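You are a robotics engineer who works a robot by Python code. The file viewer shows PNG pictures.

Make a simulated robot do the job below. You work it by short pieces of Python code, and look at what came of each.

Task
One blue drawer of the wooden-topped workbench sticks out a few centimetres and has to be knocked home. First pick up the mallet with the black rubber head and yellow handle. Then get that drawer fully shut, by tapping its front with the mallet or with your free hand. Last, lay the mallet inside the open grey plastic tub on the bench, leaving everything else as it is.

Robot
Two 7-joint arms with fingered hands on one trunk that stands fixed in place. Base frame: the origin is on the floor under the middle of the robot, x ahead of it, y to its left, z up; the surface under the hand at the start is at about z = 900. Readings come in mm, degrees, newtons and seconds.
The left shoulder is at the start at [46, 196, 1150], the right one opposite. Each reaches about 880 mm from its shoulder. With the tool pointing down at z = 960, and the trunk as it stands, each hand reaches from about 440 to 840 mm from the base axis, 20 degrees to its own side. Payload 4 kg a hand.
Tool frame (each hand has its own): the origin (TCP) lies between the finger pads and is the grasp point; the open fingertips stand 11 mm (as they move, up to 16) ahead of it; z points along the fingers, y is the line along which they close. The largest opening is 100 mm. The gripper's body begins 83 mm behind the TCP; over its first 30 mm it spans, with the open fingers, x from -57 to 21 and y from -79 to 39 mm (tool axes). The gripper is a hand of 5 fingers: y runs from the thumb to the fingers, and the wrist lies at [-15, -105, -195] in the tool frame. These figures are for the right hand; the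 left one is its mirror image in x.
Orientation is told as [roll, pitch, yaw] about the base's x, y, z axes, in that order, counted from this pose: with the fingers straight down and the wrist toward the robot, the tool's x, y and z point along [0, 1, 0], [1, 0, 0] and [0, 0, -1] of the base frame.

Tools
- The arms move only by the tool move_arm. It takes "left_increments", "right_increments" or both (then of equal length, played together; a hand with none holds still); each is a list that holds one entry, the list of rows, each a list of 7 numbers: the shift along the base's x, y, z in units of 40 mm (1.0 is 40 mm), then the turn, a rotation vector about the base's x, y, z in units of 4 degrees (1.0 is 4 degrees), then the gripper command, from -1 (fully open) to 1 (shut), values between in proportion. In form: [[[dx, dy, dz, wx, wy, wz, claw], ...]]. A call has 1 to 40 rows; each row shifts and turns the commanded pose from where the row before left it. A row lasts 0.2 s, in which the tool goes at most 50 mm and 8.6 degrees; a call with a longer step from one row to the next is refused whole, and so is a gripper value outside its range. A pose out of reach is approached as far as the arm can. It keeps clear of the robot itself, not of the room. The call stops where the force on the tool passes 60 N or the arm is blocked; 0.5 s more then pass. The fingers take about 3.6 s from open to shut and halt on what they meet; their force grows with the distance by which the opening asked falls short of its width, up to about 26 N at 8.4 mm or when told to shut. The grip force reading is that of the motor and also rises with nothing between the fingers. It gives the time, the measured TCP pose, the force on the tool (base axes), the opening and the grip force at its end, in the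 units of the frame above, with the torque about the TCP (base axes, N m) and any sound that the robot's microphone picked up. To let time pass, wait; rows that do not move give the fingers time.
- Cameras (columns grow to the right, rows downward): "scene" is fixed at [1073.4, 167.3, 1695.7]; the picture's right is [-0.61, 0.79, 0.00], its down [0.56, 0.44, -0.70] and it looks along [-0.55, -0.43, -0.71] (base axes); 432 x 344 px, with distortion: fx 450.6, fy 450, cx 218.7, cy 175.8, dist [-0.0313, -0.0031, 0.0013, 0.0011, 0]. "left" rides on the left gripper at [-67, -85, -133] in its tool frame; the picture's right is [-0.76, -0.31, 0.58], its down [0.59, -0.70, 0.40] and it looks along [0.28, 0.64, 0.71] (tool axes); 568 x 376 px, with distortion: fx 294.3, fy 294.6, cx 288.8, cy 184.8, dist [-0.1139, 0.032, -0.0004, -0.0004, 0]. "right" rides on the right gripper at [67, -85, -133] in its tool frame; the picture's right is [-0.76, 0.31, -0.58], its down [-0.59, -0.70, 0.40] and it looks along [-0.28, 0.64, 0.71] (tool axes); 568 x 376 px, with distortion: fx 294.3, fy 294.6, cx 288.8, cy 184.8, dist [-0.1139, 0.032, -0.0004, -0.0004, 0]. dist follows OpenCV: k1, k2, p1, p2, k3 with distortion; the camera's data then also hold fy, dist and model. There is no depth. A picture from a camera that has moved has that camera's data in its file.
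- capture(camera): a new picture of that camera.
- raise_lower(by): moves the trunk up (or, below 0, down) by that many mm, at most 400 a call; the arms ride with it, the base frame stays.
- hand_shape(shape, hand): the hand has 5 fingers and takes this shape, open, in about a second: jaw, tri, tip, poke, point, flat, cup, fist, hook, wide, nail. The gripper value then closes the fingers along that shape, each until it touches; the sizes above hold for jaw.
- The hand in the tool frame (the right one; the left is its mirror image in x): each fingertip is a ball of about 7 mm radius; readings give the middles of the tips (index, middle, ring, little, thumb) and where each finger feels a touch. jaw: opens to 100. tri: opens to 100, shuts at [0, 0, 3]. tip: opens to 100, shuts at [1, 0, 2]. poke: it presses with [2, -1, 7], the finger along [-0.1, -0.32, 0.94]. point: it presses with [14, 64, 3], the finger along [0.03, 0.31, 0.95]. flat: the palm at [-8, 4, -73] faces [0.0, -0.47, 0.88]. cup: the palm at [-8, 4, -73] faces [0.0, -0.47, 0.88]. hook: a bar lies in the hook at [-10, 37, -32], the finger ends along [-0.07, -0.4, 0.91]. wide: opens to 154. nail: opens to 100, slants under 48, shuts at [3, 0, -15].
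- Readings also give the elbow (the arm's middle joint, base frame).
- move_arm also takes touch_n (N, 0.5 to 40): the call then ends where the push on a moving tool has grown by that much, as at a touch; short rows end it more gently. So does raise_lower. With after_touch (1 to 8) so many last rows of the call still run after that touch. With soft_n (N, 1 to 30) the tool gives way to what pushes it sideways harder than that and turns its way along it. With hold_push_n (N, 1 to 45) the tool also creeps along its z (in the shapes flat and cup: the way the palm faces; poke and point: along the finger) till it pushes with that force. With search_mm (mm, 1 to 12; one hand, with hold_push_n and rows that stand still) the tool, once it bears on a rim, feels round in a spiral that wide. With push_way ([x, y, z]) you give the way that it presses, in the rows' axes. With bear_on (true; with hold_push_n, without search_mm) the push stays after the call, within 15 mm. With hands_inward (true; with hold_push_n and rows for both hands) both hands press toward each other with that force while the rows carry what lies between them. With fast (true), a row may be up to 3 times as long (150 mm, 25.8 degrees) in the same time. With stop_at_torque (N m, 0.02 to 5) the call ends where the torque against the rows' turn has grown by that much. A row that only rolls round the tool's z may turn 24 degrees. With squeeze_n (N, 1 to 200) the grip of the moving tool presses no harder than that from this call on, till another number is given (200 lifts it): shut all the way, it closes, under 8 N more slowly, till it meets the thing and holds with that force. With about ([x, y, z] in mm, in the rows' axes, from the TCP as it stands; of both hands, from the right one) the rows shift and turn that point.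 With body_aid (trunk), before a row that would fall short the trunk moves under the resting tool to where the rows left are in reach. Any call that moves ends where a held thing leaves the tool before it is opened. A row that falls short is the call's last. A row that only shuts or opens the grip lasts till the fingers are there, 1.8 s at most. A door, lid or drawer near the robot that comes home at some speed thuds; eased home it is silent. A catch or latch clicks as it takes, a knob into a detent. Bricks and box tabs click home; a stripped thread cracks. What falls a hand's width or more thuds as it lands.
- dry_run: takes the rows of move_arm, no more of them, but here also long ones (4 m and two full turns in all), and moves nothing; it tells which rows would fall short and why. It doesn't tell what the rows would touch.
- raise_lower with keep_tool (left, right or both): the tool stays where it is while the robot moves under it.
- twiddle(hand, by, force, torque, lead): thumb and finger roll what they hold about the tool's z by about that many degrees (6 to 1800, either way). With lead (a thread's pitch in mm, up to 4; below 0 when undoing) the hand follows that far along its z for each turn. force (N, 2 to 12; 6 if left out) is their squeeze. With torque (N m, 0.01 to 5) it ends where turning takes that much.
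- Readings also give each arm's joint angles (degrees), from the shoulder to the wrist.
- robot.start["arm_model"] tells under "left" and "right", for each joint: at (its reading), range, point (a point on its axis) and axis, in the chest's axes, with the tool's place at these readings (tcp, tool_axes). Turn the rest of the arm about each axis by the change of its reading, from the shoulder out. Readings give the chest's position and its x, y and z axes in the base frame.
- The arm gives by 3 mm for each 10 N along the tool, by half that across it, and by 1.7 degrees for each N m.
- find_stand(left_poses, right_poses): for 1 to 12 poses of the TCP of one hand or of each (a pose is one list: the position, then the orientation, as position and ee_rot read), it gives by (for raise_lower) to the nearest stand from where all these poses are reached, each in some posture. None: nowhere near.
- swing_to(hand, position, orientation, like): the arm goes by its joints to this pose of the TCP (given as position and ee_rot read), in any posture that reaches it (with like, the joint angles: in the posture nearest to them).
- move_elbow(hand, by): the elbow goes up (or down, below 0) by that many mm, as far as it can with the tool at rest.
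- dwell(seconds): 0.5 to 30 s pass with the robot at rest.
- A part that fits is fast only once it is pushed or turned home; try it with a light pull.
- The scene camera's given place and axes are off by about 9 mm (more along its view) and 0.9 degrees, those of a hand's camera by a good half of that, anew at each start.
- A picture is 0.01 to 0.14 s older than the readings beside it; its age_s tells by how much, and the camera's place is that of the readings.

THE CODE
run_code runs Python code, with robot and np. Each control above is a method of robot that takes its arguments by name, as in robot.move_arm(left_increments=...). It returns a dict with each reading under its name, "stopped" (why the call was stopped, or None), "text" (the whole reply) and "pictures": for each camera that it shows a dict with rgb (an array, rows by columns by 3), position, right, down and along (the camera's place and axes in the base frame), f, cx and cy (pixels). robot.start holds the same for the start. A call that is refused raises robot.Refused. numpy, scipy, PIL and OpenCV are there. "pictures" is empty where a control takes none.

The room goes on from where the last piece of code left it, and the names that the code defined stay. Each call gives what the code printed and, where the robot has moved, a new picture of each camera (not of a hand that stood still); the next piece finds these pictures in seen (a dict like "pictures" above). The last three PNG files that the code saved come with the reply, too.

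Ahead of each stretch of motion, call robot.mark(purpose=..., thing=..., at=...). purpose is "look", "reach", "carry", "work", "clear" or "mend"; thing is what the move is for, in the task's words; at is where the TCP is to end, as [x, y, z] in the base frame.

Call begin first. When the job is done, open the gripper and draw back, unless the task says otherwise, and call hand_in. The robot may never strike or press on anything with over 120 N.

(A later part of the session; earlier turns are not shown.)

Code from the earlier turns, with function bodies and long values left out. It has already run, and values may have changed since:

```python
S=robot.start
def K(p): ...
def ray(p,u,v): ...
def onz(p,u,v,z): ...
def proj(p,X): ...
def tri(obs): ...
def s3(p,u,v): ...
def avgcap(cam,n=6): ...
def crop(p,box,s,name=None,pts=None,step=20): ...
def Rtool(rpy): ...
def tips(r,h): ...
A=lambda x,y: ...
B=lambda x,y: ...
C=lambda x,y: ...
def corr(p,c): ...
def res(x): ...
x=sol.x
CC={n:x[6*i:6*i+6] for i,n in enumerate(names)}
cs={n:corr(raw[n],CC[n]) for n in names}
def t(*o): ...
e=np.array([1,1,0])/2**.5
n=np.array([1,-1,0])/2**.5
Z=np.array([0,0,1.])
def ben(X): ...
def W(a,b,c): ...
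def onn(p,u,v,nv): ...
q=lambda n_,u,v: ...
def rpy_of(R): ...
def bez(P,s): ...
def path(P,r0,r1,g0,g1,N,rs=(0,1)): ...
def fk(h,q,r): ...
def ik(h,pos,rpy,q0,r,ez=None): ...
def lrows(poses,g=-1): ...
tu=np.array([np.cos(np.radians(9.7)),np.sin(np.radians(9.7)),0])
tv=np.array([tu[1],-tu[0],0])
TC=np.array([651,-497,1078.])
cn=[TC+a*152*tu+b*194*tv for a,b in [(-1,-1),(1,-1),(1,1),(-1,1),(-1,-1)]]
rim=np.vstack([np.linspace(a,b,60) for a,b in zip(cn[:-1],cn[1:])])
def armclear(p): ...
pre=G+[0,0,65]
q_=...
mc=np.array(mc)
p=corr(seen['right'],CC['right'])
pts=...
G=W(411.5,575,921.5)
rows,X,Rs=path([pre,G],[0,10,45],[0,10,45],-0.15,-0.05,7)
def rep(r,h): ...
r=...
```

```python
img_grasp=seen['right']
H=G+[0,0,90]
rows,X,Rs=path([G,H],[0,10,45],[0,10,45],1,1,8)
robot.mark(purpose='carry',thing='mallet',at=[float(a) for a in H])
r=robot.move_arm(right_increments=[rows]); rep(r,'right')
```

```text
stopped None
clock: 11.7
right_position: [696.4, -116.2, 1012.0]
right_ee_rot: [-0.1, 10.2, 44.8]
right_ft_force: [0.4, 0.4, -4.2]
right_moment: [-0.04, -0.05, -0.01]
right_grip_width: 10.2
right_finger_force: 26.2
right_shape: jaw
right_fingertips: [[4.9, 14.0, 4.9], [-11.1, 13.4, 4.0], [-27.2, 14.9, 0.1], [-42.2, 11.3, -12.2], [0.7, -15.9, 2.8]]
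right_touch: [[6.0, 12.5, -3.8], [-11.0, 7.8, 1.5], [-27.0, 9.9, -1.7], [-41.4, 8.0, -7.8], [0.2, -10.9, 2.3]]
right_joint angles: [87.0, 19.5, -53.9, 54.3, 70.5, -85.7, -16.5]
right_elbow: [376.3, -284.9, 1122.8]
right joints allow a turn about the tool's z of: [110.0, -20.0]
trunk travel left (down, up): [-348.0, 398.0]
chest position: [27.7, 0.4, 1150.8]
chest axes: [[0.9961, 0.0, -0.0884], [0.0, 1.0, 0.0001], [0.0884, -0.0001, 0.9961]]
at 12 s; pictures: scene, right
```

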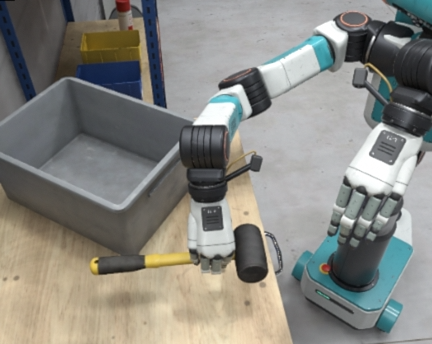

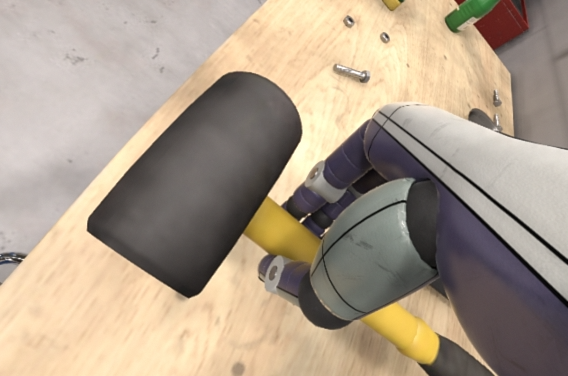

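```python
Lpre=W(410,385,775); Lrot=[0,-55,-45]
robot.mark(purpose='reach',thing='blue drawer',at=[float(a) for a in Lpre])
r=robot.hand_shape(shape='fist',hand='left'); print(r['left_fingertips'],r['left_grip_width'],r['left_position'],r['left_ee_rot'])
rows,X,Rs=path([r['left_position'],W(465,350,1020),W(415,335,790),Lpre],r['left_ee_rot'],Lrot,-1,-1,16)
d=robot.dry_run(left_increments=[rows]); print(d['text'])
if 'every row is in reach' in d['text']:
    r=robot.move_arm(left_increments=[rows]); rep(r,'left')
```

```text
[[-3.5, -15.3, -39.1], [9.5, -17.0, -36.7], [24.1, -20.2, -43.2], [34.7, -17.9, -47.7], [-20.5, 19.9, -17.3]] 0.0 [610.8, 68.4, 1195.6] [0.1, 0.1, 0.0]
every row is in reach
left fingertips at the last pose, as now bent (base frame): [[530.0, 43.0, 786.0], [540.0, 52.0, 784.0], [545.0, 67.0, 785.0], [552.0, 76.0, 788.0], [545.0, 5.0, 803.0]]
stopped None
clock: 17.6
left_position: [561.5, 17.0, 776.6]
left_ee_rot: [-0.5, -54.9, -44.9]
left_ft_force: [-0.3, -0.7, 0.2]
left_moment: [0.01, -0.03, 0.01]
left_grip_width: 0.0
left_finger_force: 0.0
left_shape: fist
left_fingertips: [[-2.8, -15.6, -43.7], [10.1, -19.4, -45.2], [23.5, -21.9, -52.3], [34.0, -20.3, -54.9], [-20.7, 16.4, -19.1]]
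left_joint angles: [24.3, 33.1, -47.3, 90.6, 5.3, 12.1, 31.4]
left_elbow: [166.6, 365.9, 875.7]
left joints allow a turn about the tool's z of: [250.0, -60.0]
trunk travel left (down, up): [-348.0, 398.0]
chest position: [26.7, -0.4, 1149.5]
chest axes: [[0.9961, -0.0001, -0.0886], [0.0001, 1.0, 0.0001], [0.0886, -0.0001, 0.9961]]
at 18 s; pictures: scene, left
```

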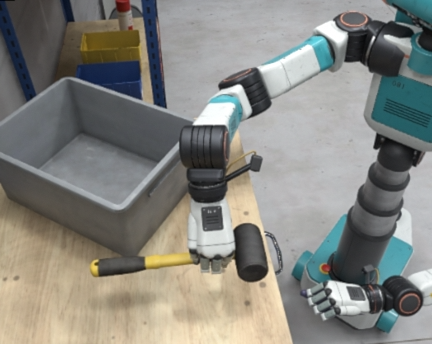

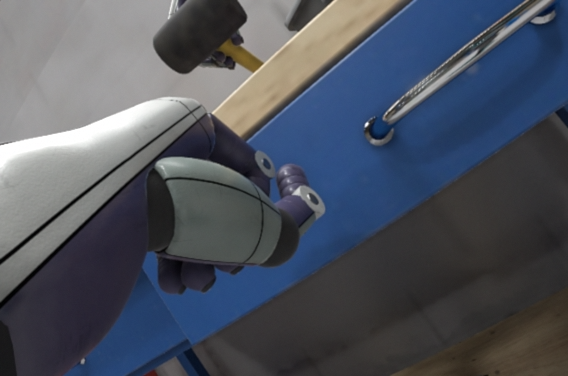

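```python
lp0=corr(avgcap('left'),CC['left']); sp=corr(avgcap('scene'),CC['scene'])
X_,er=tri([(lp0,379,131),(cs['left'],*C(1005,1421)[1:]),(cs['right'],*B(135,643)[1:])]); print(ben(X_),er)
for u,v in [(191,344),(400,208),(556,111),(250,138),(400,12)]: print((u,v),ben(onn(lp0,u,v,448)))
g=dict(lp0); g['rgb']=(255*(lp0['rgb']/255)**0.65).astype(np.uint8)
crop(g,(0,0,568,376),3,'a.png'); crop(sp,(240,220,432,344),6,'b.png'); crop(g,(50,230,270,376),6,'c.png')
```

```text
[334.1 448.  797.2] [1.6, 0.8, 0.9]
(191, 344) [588.8 448.  741.3]
(400, 208) [356.2 448.  744.3]
(556, 111) [239.  448.  738.8]
(250, 138) [417.4 448.  856. ]
(400, 12) [273.7 448.  855.3]
at 18 s; pictures: a.png, b.png, c.png
```

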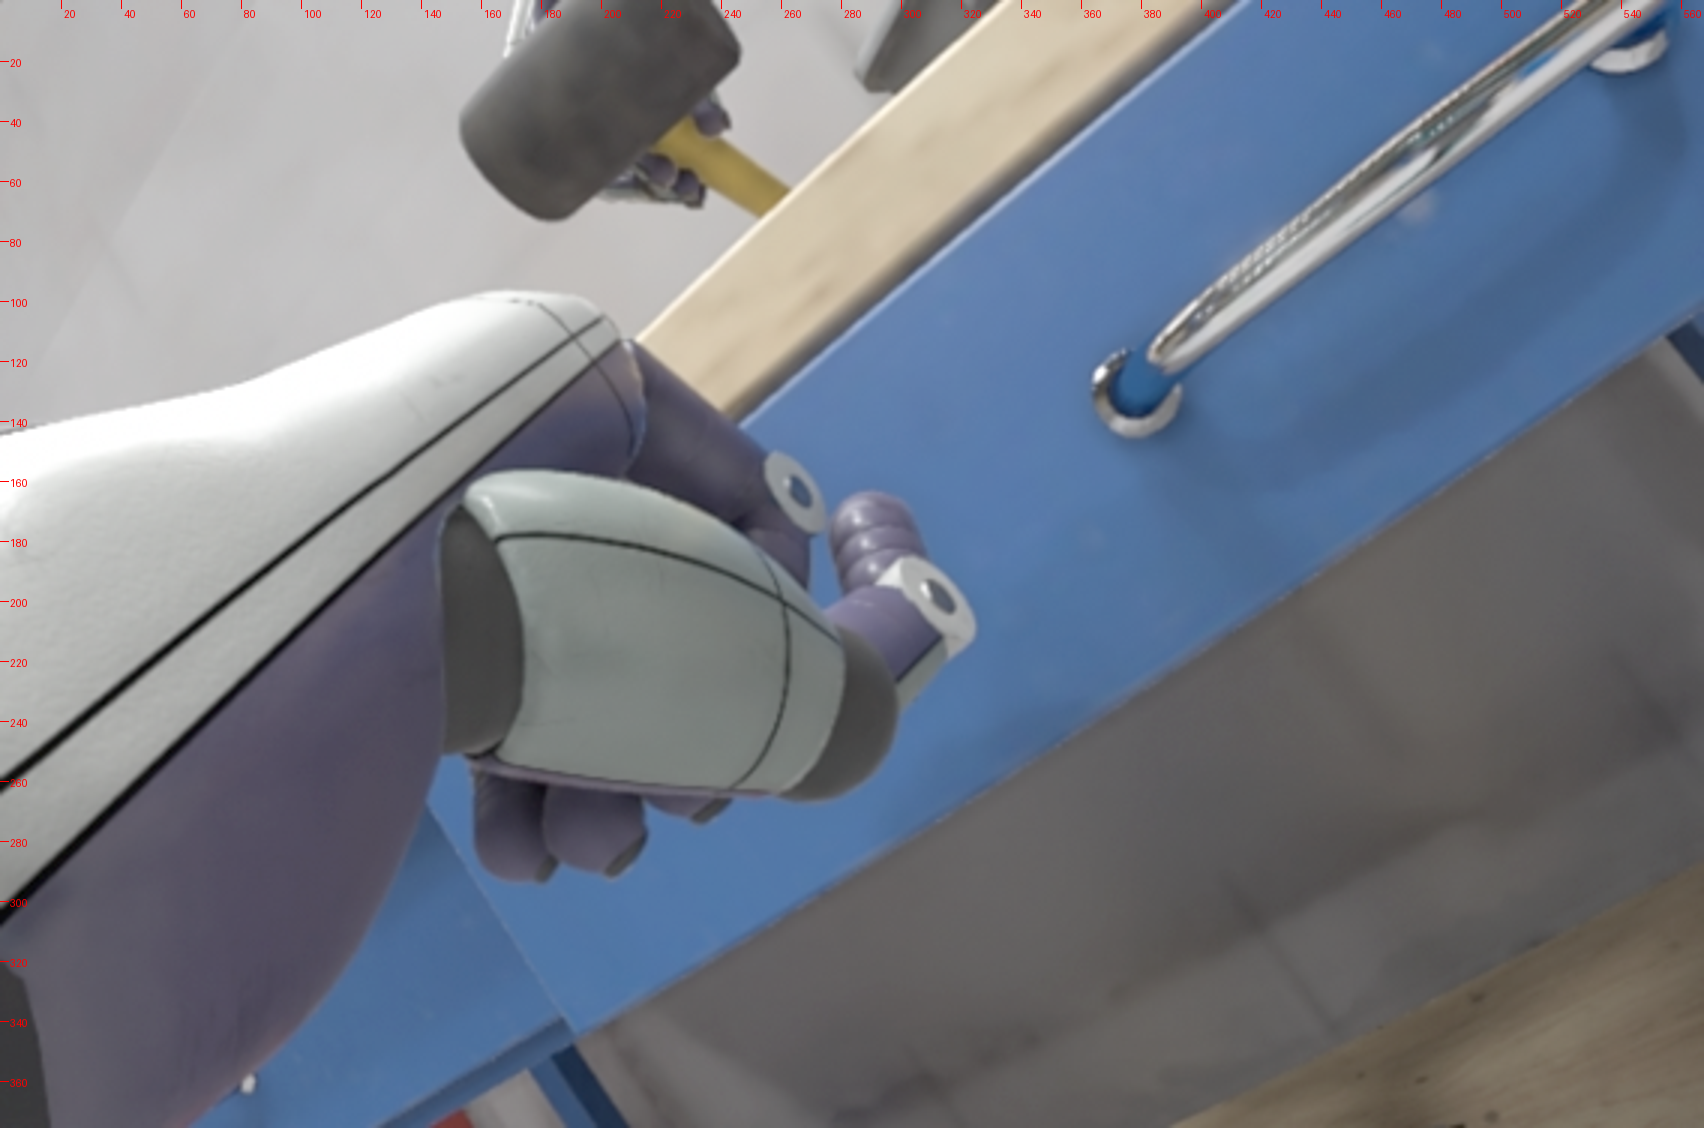

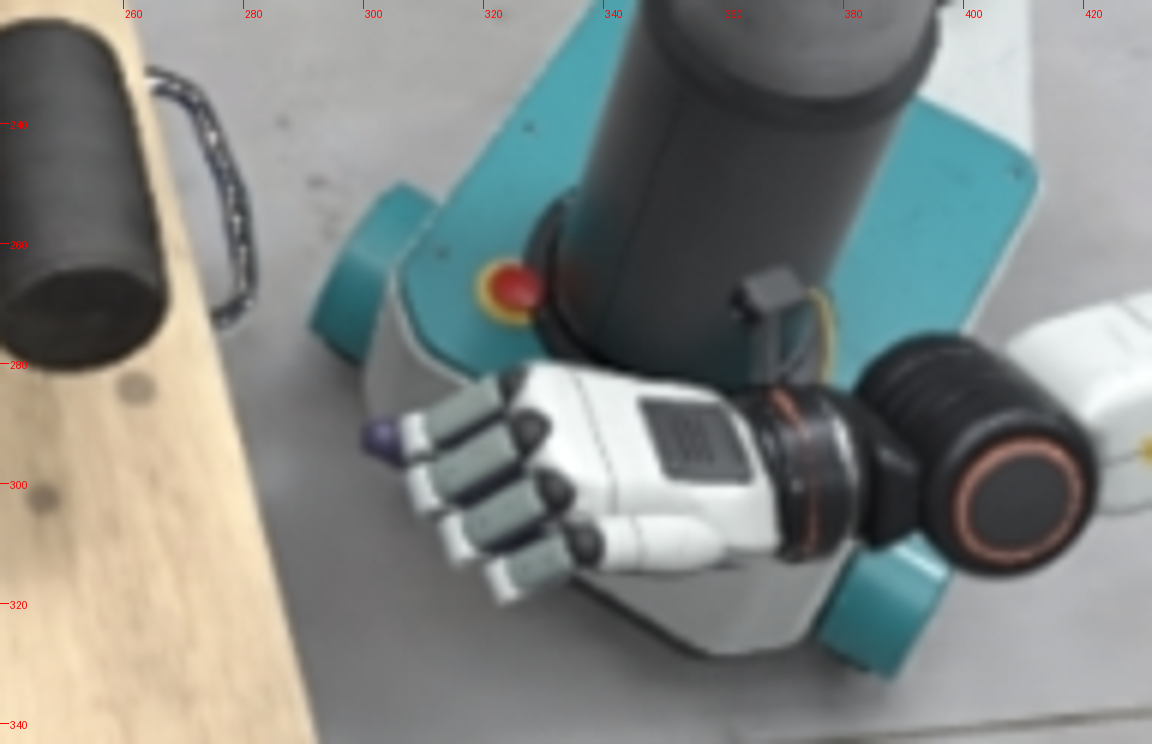

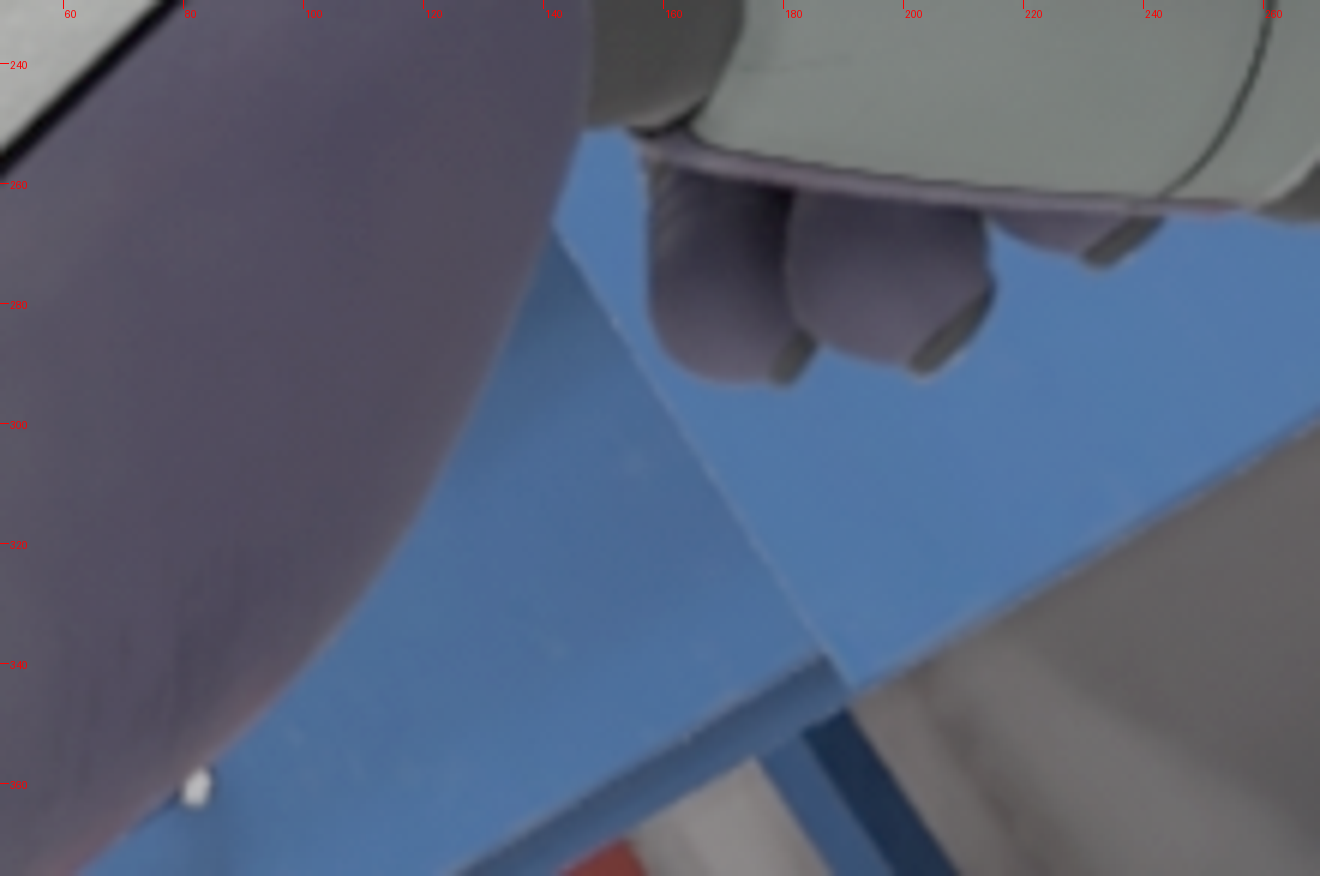

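```python
print('neighbour',[ben(onz(lp0,u,v,741.5)) for u,v in [(187,338),(127,374)]]); print('knuckle',ben(tri([(sp,326,282),(lp0,198,102)])[0]))
L1=W(410,436,773); L2=W(410,506,773)
robot.mark(purpose='work',thing='blue drawer',at=[float(a) for a in W(410,490,773)])
rows,X,Rs=path([Lpre,L1],Lrot,Lrot,-1,-1,3)
r=robot.move_arm(left_increments=[rows]); print(ben(r['left_position']),ben(r['left_ft_force']),r['stopped'])
st=[float(a) for a in n*5/40]
r=robot.move_arm(left_increments=[[st+[0,0,0,-1]]*14],touch_n=30); rep(r,'left'); print(ben(r['left_position']),ben(r['left_ft_force']))
```

```text
neighbour [array([638.2, 493. , 741.5]), array([772.3, 495.9, 741.5])]
knuckle [392.3 336.3 844.8]
[411.  436.3 774.7] [-0.4  0.1 -0.4] None
stopped None
clock: 22.0
left_position: [645.7, -67.8, 774.0]
left_ee_rot: [-0.6, -54.8, -44.9]
left_ft_force: [-0.3, -0.5, 0.0]
left_moment: [0.0, -0.03, -0.02]
left_grip_width: 0.0
left_finger_force: 0.0
left_shape: fist
left_fingertips: [[-2.8, -15.6, -43.7], [10.1, -19.4, -45.2], [23.5, -21.9, -52.3], [34.0, -20.3, -54.9], [-20.5, 15.9, -18.4]]
left_joint angles: [38.7, 16.9, -53.4, 67.9, 4.3, 14.2, 32.3]
left_elbow: [247.8, 272.8, 879.3]
left joints allow a turn about the tool's z of: [270.0, -40.0]
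trunk travel left (down, up): [-348.0, 398.0]
chest position: [26.7, -0.3, 1149.5]
chest axes: [[0.9961, -0.0001, -0.0885], [0.0001, 1.0, 0.0], [0.0885, 0.0, 0.9961]]
heard: click
[408.6 504.5 774. ] [-0.6  0.1  0. ]
at 22 s; pictures: scene, left
```

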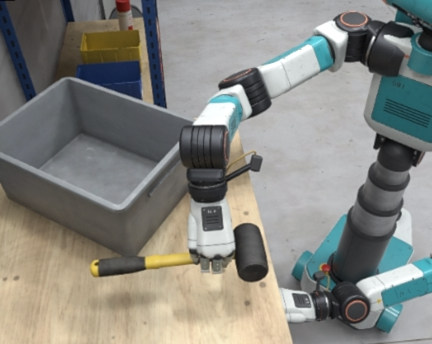

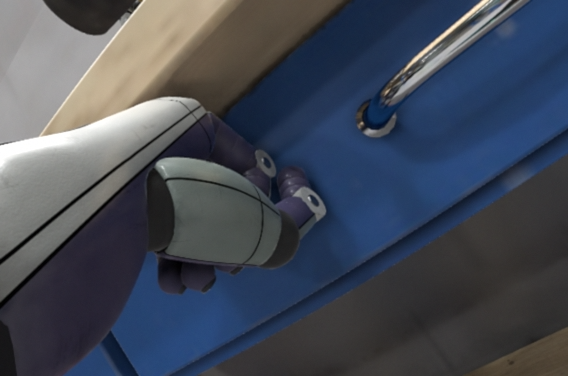

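```python
lp1=corr(avgcap('left',10),CC['left'])
def one(p,u,v,ev):
    o,d=ray(p,u,v); return o+d*(ev-o@e)/(d@e)
print('foot',ben(one(lp1,376,119,334)),ben(onz(lp1,376,119,797.2)),ben(onz(lp0,379,131,797.2)),ben(lp1['position']))
g=dict(lp1); g['rgb']=(255*(lp1['rgb']/255)**0.6).astype(np.uint8)
crop(g,(0,0,568,376),3,'a.png'); crop(g,(50,260,250,376),7,'c.png')
```

```text
foot [334.  539.9 800.5] [336.1 510.4 797.2] [336.  442.4 797.2] [347.7 349.5 779.1]
at 22 s; pictures: a.png, c.png
```

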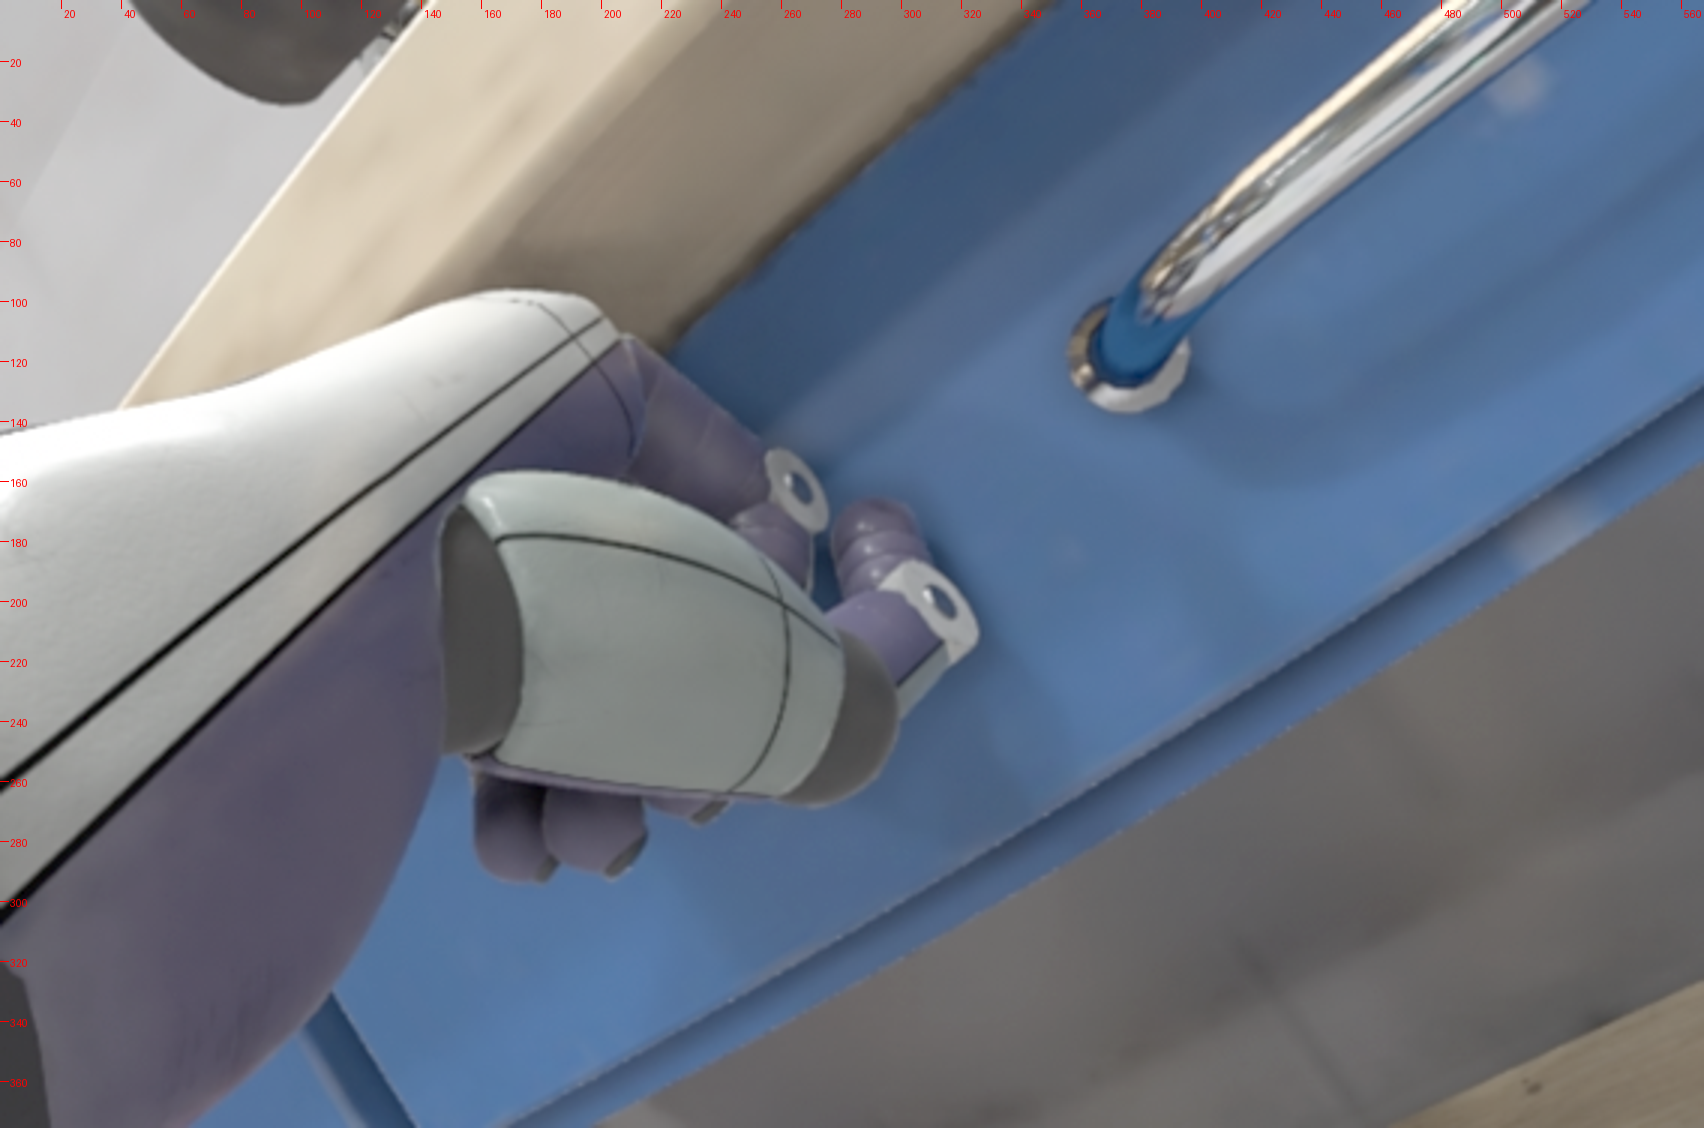

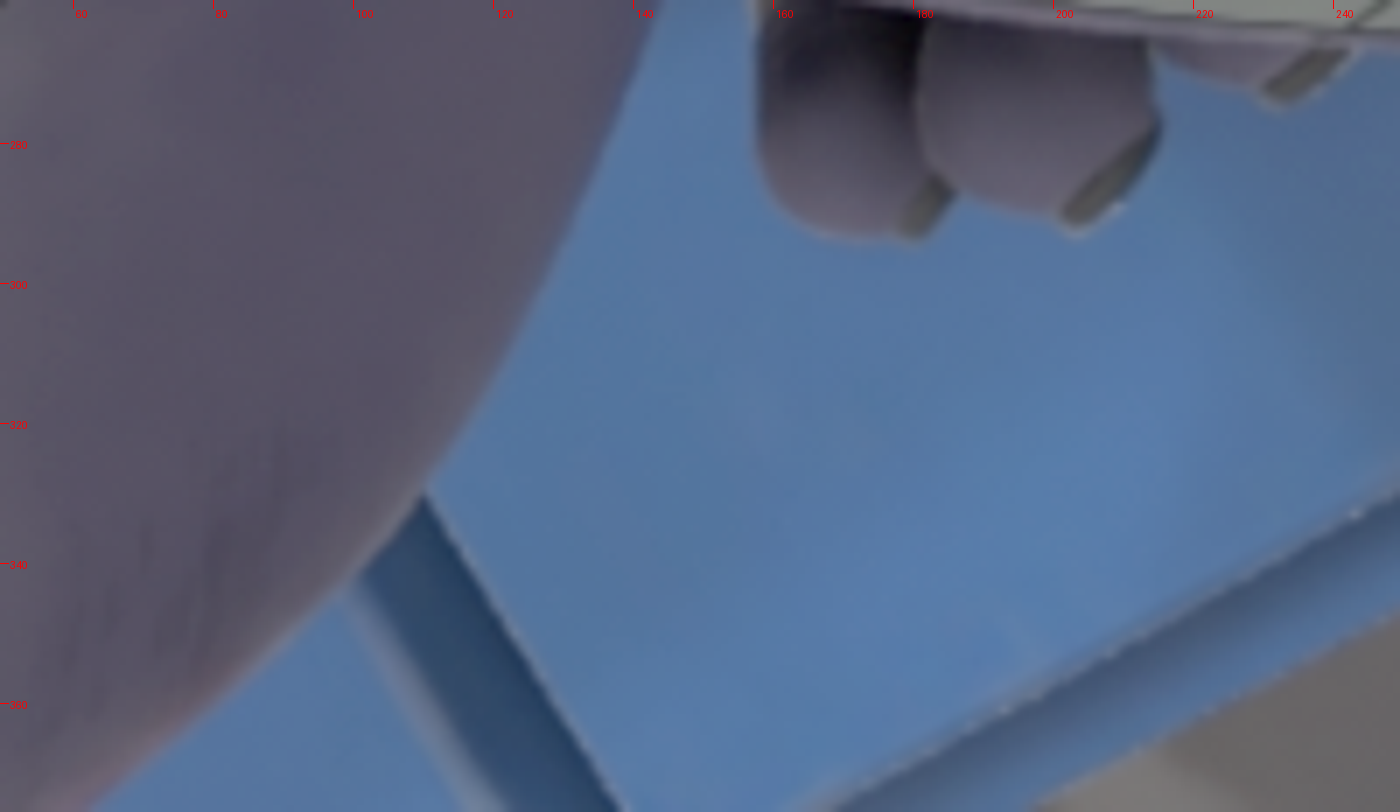

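```python
print('edge before',[ben(onn(lp0,u,v,448)) for u,v in [(142,267),(191,344)]])
print('edge now',[ben(one(lp1,u,v,587)) for u,v in [(110.3,330),(138,375)]])
robot.mark(purpose='work',thing='blue drawer',at=[float(a) for a in W(410,510,773)])
st=[float(a) for a in n*2.5/40]
r=robot.move_arm(left_increments=[[st+[0,0,0,-1]]*6],touch_n=12); rep(r,'left'); print(ben(r['left_position']),ben(r['left_ft_force']))
lp2=corr(avgcap('left',10),CC['left']); g=dict(lp2); g['rgb']=(255*(lp2['rgb']/255)**0.6).astype(np.uint8); crop(g,(50,260,250,376),7,'c.png')
```

```text
edge before [array([588.2, 448. , 830.9]), array([588.8, 448. , 741.3])]
edge now [array([587. , 508. , 792.3]), array([587. , 507.8, 750.6])]
stopped stopped in row 5 (left hand): the force on the tool changed by as much as was asked; the commanded pose now lies on the row's line, as far along as the tool got
clock: 23.5
left_position: [648.7, -69.2, 773.5]
left_ee_rot: [-0.3, -55.3, -45.3]
left_ft_force: [-7.0, 6.4, 0.4]
left_moment: [-0.17, -0.2, -0.11]
left_grip_width: 0.0
left_finger_force: 0.1
left_shape: fist
left_fingertips: [[-2.8, -15.6, -43.7], [10.1, -19.4, -45.2], [23.5, -21.9, -52.3], [34.0, -20.3, -54.9], [-19.3, 18.0, -19.3]]
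left_touch: [-, -, -, -, [-14.7, 24.1, -12.2]]
left_joint angles: [39.0, 16.4, -53.6, 66.6, 4.2, 15.2, 32.2]
left_elbow: [252.5, 267.5, 881.3]
left joints allow a turn about the tool's z of: [270.0, -40.0]
trunk travel left (down, up): [-348.0, 399.0]
chest position: [25.8, 0.7, 1151.4]
chest axes: [[0.9961, -0.0002, -0.0879], [0.0001, 1.0, -0.0004], [0.0879, 0.0004, 0.9961]]
stopped in row 5 (left hand): the force on the tool changed by as much as was asked; the commanded pose now lies on the row's line, as far along as the tool got
[409.8 507.6 773.5] [-0.4 -9.5  0.4]
at 24 s; pictures: scene, c.png
```

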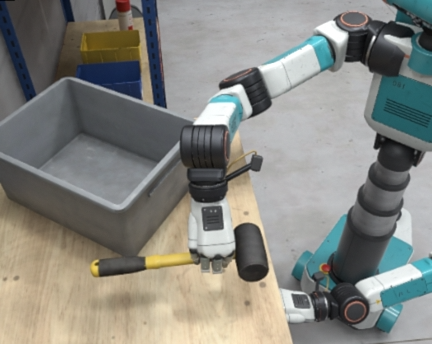

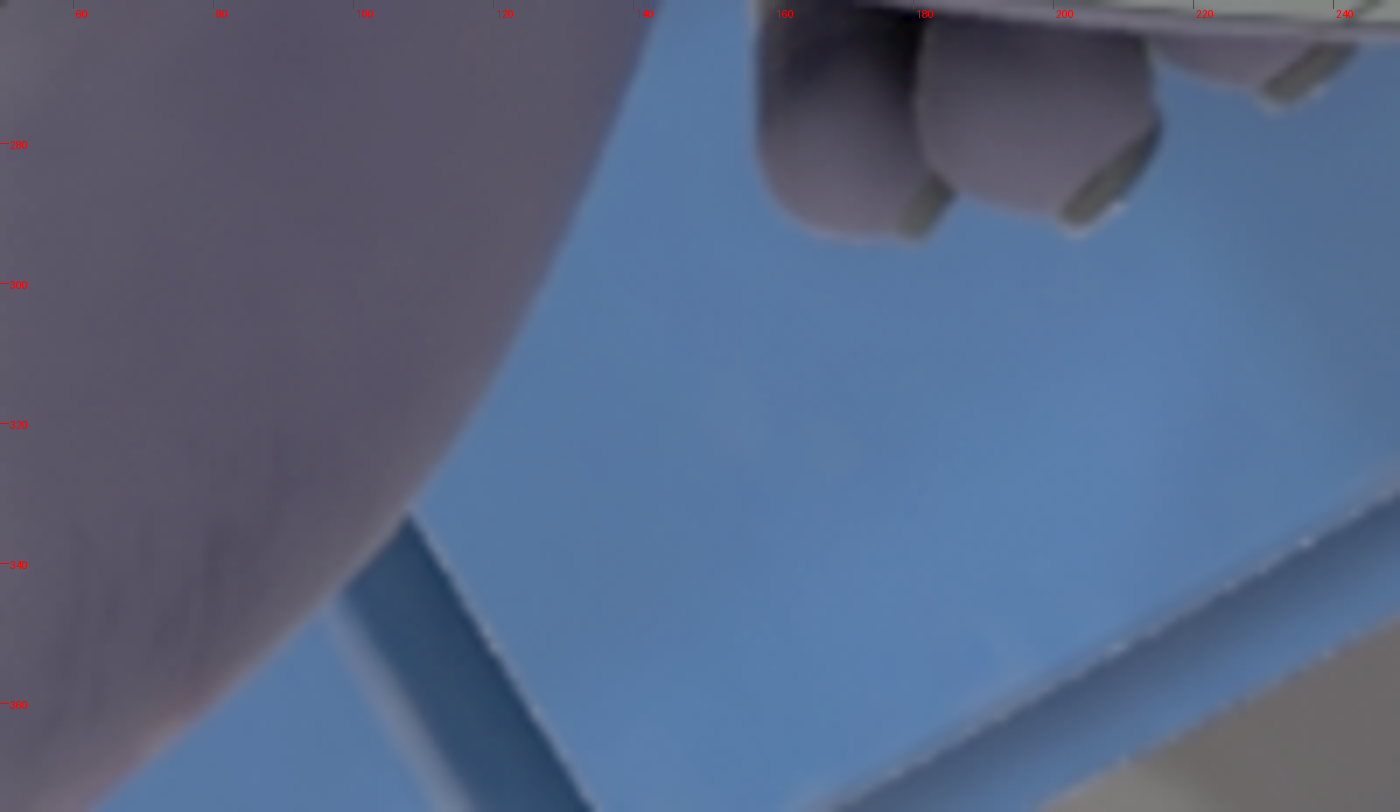

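```python
L3=W(410,345,775)
robot.mark(purpose='clear',thing='blue drawer',at=[float(a) for a in L3])
rows,X,Rs=path([r['left_position'],L3],Lrot,Lrot,-1,-1,7)
r=robot.move_arm(left_increments=[rows]); print(r['text'])
lp3=corr(avgcap('left',10),CC['left']); g=dict(lp3); g['rgb']=(255*(lp3['rgb']/255)**0.6).astype(np.uint8); crop(g,(30,220,400,376),4,'c.png')
```

```text
clock: 25.4
left_position: [535.1, 43.7, 777.3]
left_ee_rot: [-0.5, -54.9, -44.9]
left_ft_force: [-0.3, 0.1, -0.4]
left_moment: [-0.01, 0.02, 0.0]
left_grip_width: 0.0
left_finger_force: 0.1
left_shape: fist
left_fingertips: [[-3.3, -16.0, -44.8], [10.1, -19.4, -45.2], [23.5, -21.9, -52.3], [34.0, -20.3, -54.9], [-19.9, 17.7, -19.4]]
left_joint angles: [19.3, 37.5, -44.7, 95.7, 6.2, 13.1, 30.6]
left_elbow: [139.1, 389.6, 878.6]
right_position: [696.4, -116.3, 1011.9]
right_ee_rot: [-0.1, 10.2, 44.8]
right_ft_force: [0.4, 1.3, -4.5]
right_moment: [-0.09, -0.04, -0.01]
right_grip_width: 10.4
right_finger_force: 26.3
right_shape: jaw
right_fingertips: [[6.3, 15.1, 3.8], [-9.5, 12.6, 4.2], [-27.0, 14.6, 0.2], [-41.9, 8.9, -11.7], [1.9, -13.0, 1.5]]
right_touch: [[6.9, 12.4, -4.3], [-10.4, 9.1, 2.3], [-27.5, 9.6, -1.6], [-42.3, 5.7, -7.9], [1.7, -9.8, 0.7]]
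right_joint angles: [87.0, 19.5, -53.8, 54.3, 70.5, -85.8, -16.5]
right_elbow: [379.4, -287.4, 1120.2]
left joints allow a turn about the tool's z of: [250.0, -60.0]
trunk travel left (down, up): [-348.0, 399.0]
chest position: [27.4, 0.4, 1149.6]
chest axes: [[0.9961, -0.0001, -0.0886], [0.0001, 1.0, 0.0001], [0.0886, -0.0001, 0.9961]]
at 25 s; pictures: scene, left, c.png
```

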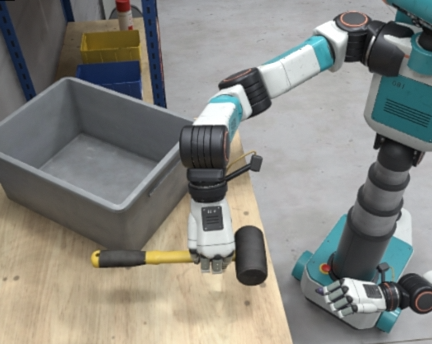

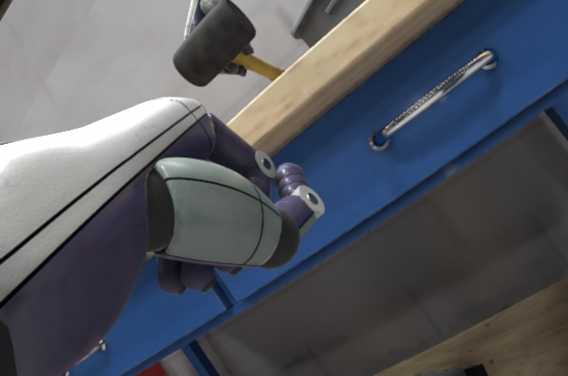

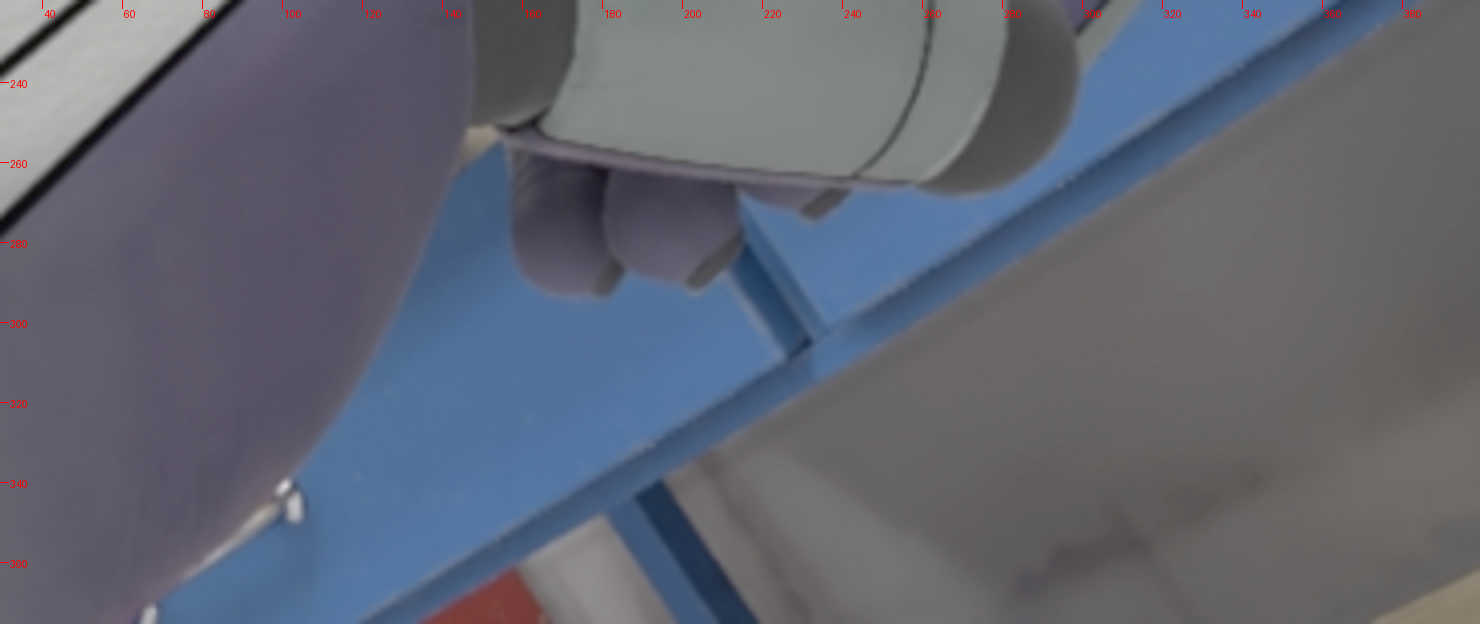

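```python
rp=corr(avgcap('right'),CC['right']); sp=corr(avgcap('scene'),CC['scene'])
crop(rp,(60,50,520,376),3,'a.png'); crop(sp,(80,200,290,310),7,'b.png'); crop(g,(150,0,320,110),7,'c.png')
```

```text
at 25 s; pictures: a.png, b.png, c.png
```

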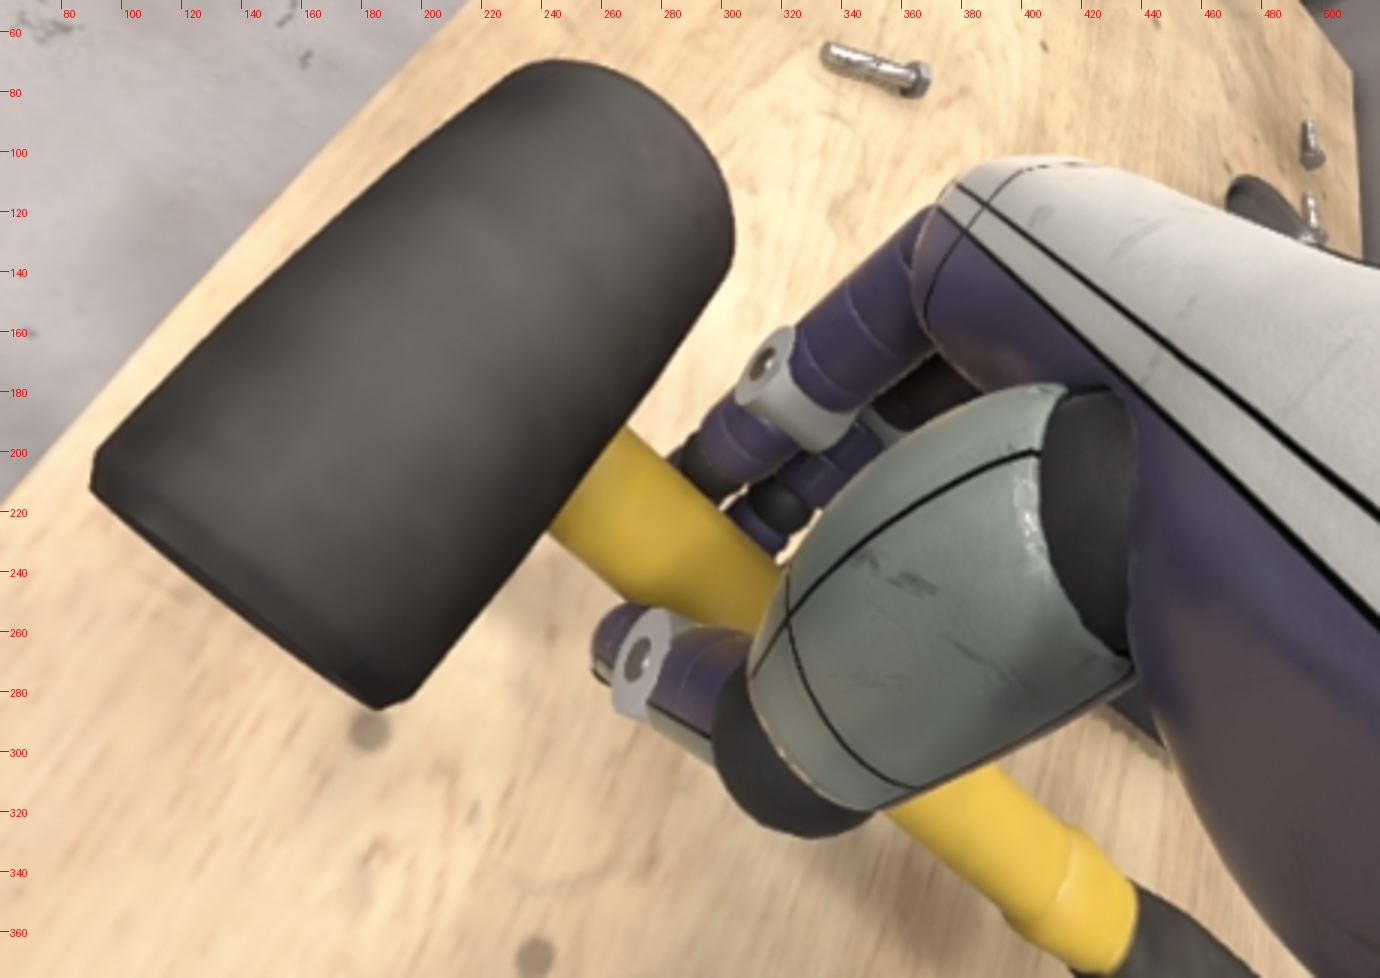

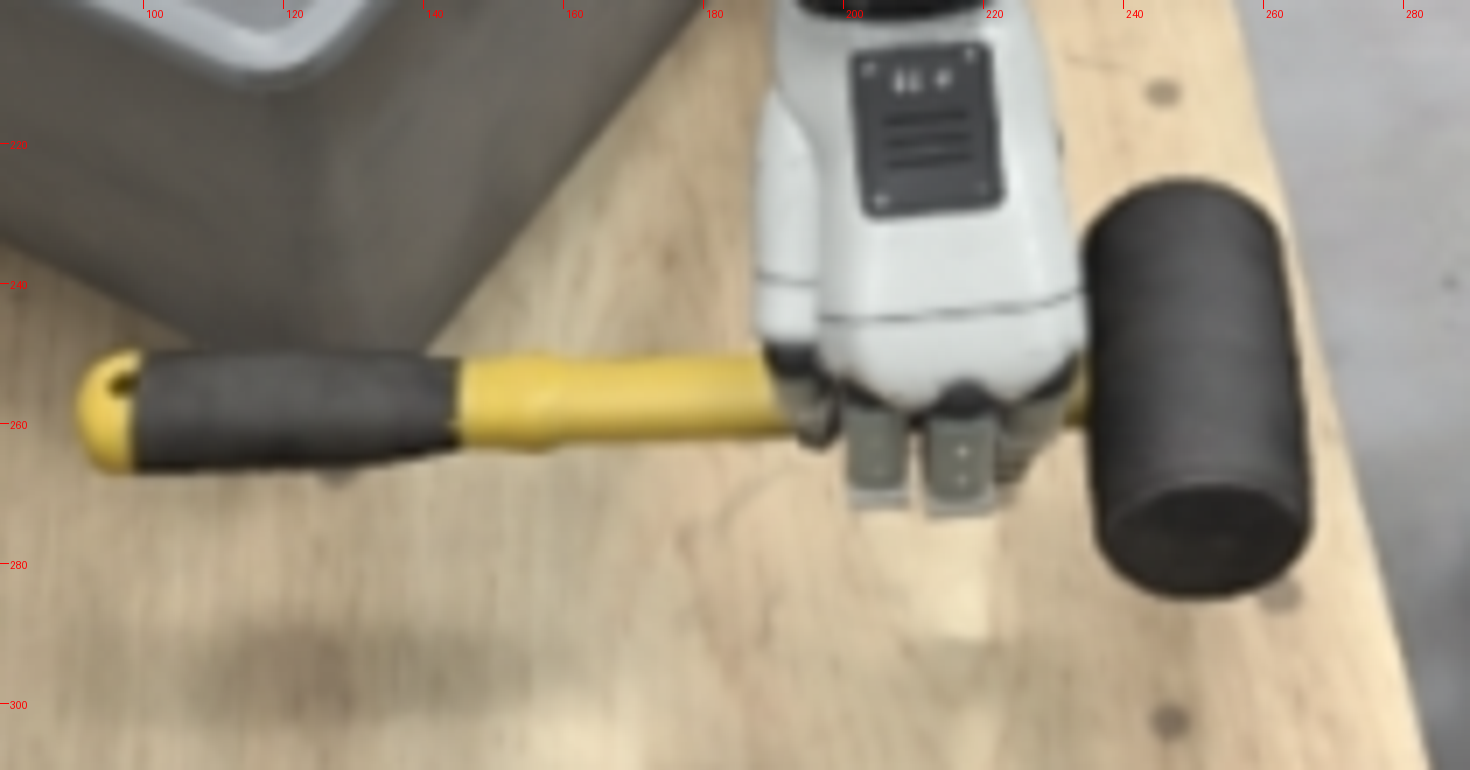

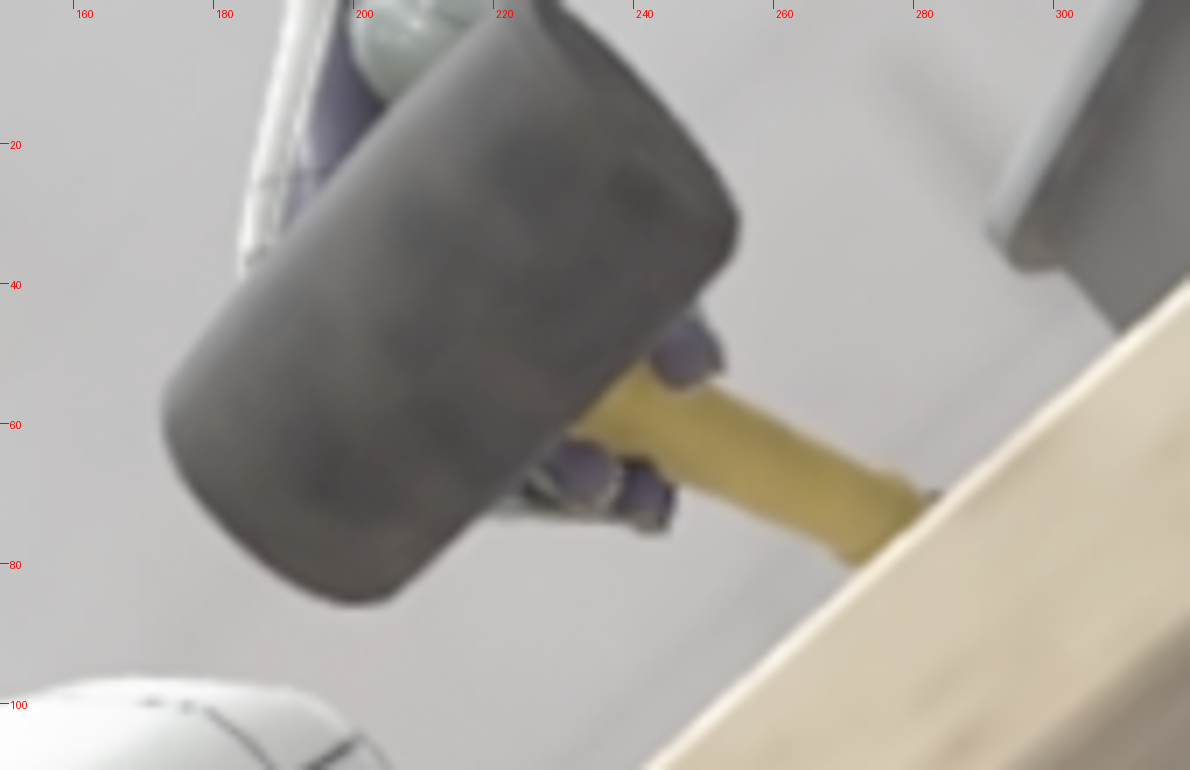

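```python
gs,er=tri([(sp,80+460/7-.5,200+403/7-.5),(rp,60+1110/3-.5,50+927/3-.5)]); print(ben(gs),er)
nk,er=tri([(sp,80+1088/7-.5,200+391/7-.5),(rp,60+585/3-.5,50+475/3-.5),(lp3,150+600/7-.5,392/7-.5)]); print(ben(nk),er)
ax=(gs-nk)/np.linalg.norm(gs-nk); print('dir',np.degrees(np.arctan2(ax[1],ax[0])),np.degrees(np.arcsin(ax[2])),np.linalg.norm(gs-nk))
hc=gs-ax*192; he=gs+ax*101; sd=np.cross(Z,ax); sd/=np.linalg.norm(sd); up=np.cross(ax,sd)
M=[hc+s*50*sd+28*(np.cos(a)*ax+np.sin(a)*up) for s in (-1,1) for a in np.linspace(0,6.28,20)]+[he-15*ax+16*(np.cos(a)*ax+np.sin(a)*sd) for a in np.linspace(-1.57,1.57,7)]
M=np.array(M); Mt=(M-np.array(r['right_position']))@Rtool(r['right_ee_rot'])
crop(sp,(80,200,290,310),6,'b.png',proj(sp,M)); crop(rp,(60,50,520,376),2,'a.png',proj(rp,M))
# inner rim lines of the tub
for nm,pts in dict(near_long=[(600,180),(1000,320)],far_long=[(100,610),(550,825)],near_short=[(800,770),(1100,455)],far_short=[(50,365),(320,165)]).items():
    print(nm,[np.array([(X-TC)@tu,(X-TC)@tv]) for X in [onz(cs['scene'],u/6-.5,60+v/6-.5,1078.5) for u,v in pts]])
print('rc',[np.array([(X-TC)@tu,(X-TC)@tv]) for X in [onz(cs['right'],*q('right',u,v)[1:],1078.5) for u,v in [(690,462),(800,195),(900,148),(1125,330),(800,650),(965,720),(1350,912)]]])
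def clear(pos,rpy):
    R=Rtool(rpy); Q=Mt@R.T+pos-TC; cam=np.array([67,-90,-140])@R.T+pos-TC
    return np.array([(Q@tu).min()+140,140-(Q@tu).max(),(Q@tv).min()+181,181-(Q@tv).max(),cam@tu+140-22,cam@tv+181-22])
from scipy.optimize import minimize
for yaw in (30,35,40,45):
    s=minimize(lambda a:np.sum(np.exp(-clear(np.array([a[0],a[1],926]),[0,10,yaw])/8)),[640,-440],method='Nelder-Mead'); print(yaw,s.x,clear(np.array([*s.x,926]),[0,10,yaw]))
```

```text
[ 395.4  707.3 1014.4] [1.5, 1.5]
[ 412.8  547.1 1007.5] [4.2, 4.0, 4.5]
dir -51.169281083190974 2.426047122916876 161.34483042229004
near_long [array([-141.6,   86.8]), array([-138. , -105.3])]
far_long [array([137.7,  77.7]), array([ 143.7, -119.6])]
near_short [array([  88.3, -174.6]), array([ -87.9, -179.1])]
far_short [array([ 48.7, 194. ]), array([-97.6, 195. ])]
rc [array([-100.5, -179.4]), array([  51. , -178.1]), array([ 135.2, -141.1]), array([133.9,  18.2]), array([-142.5, -128.1]), array([-138.5,  -63.1]), array([-139.9,  172.5])]
30 [ 657.8 -428.7] [88.  52.5 19.1 19.  52.6 52.3]
35 [ 650.8 -433.5] [74.5 41.6 20.7 20.7 41.7 63.3]
40 [ 643.9 -438.8] [61.4 31.3 23.5 23.5 31.5 75. ]
45 [ 637.2 -444.5] [49.1 21.7 27.5 27.5 22.  87.4]
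at 25 s; pictures: b.png, a.png
```

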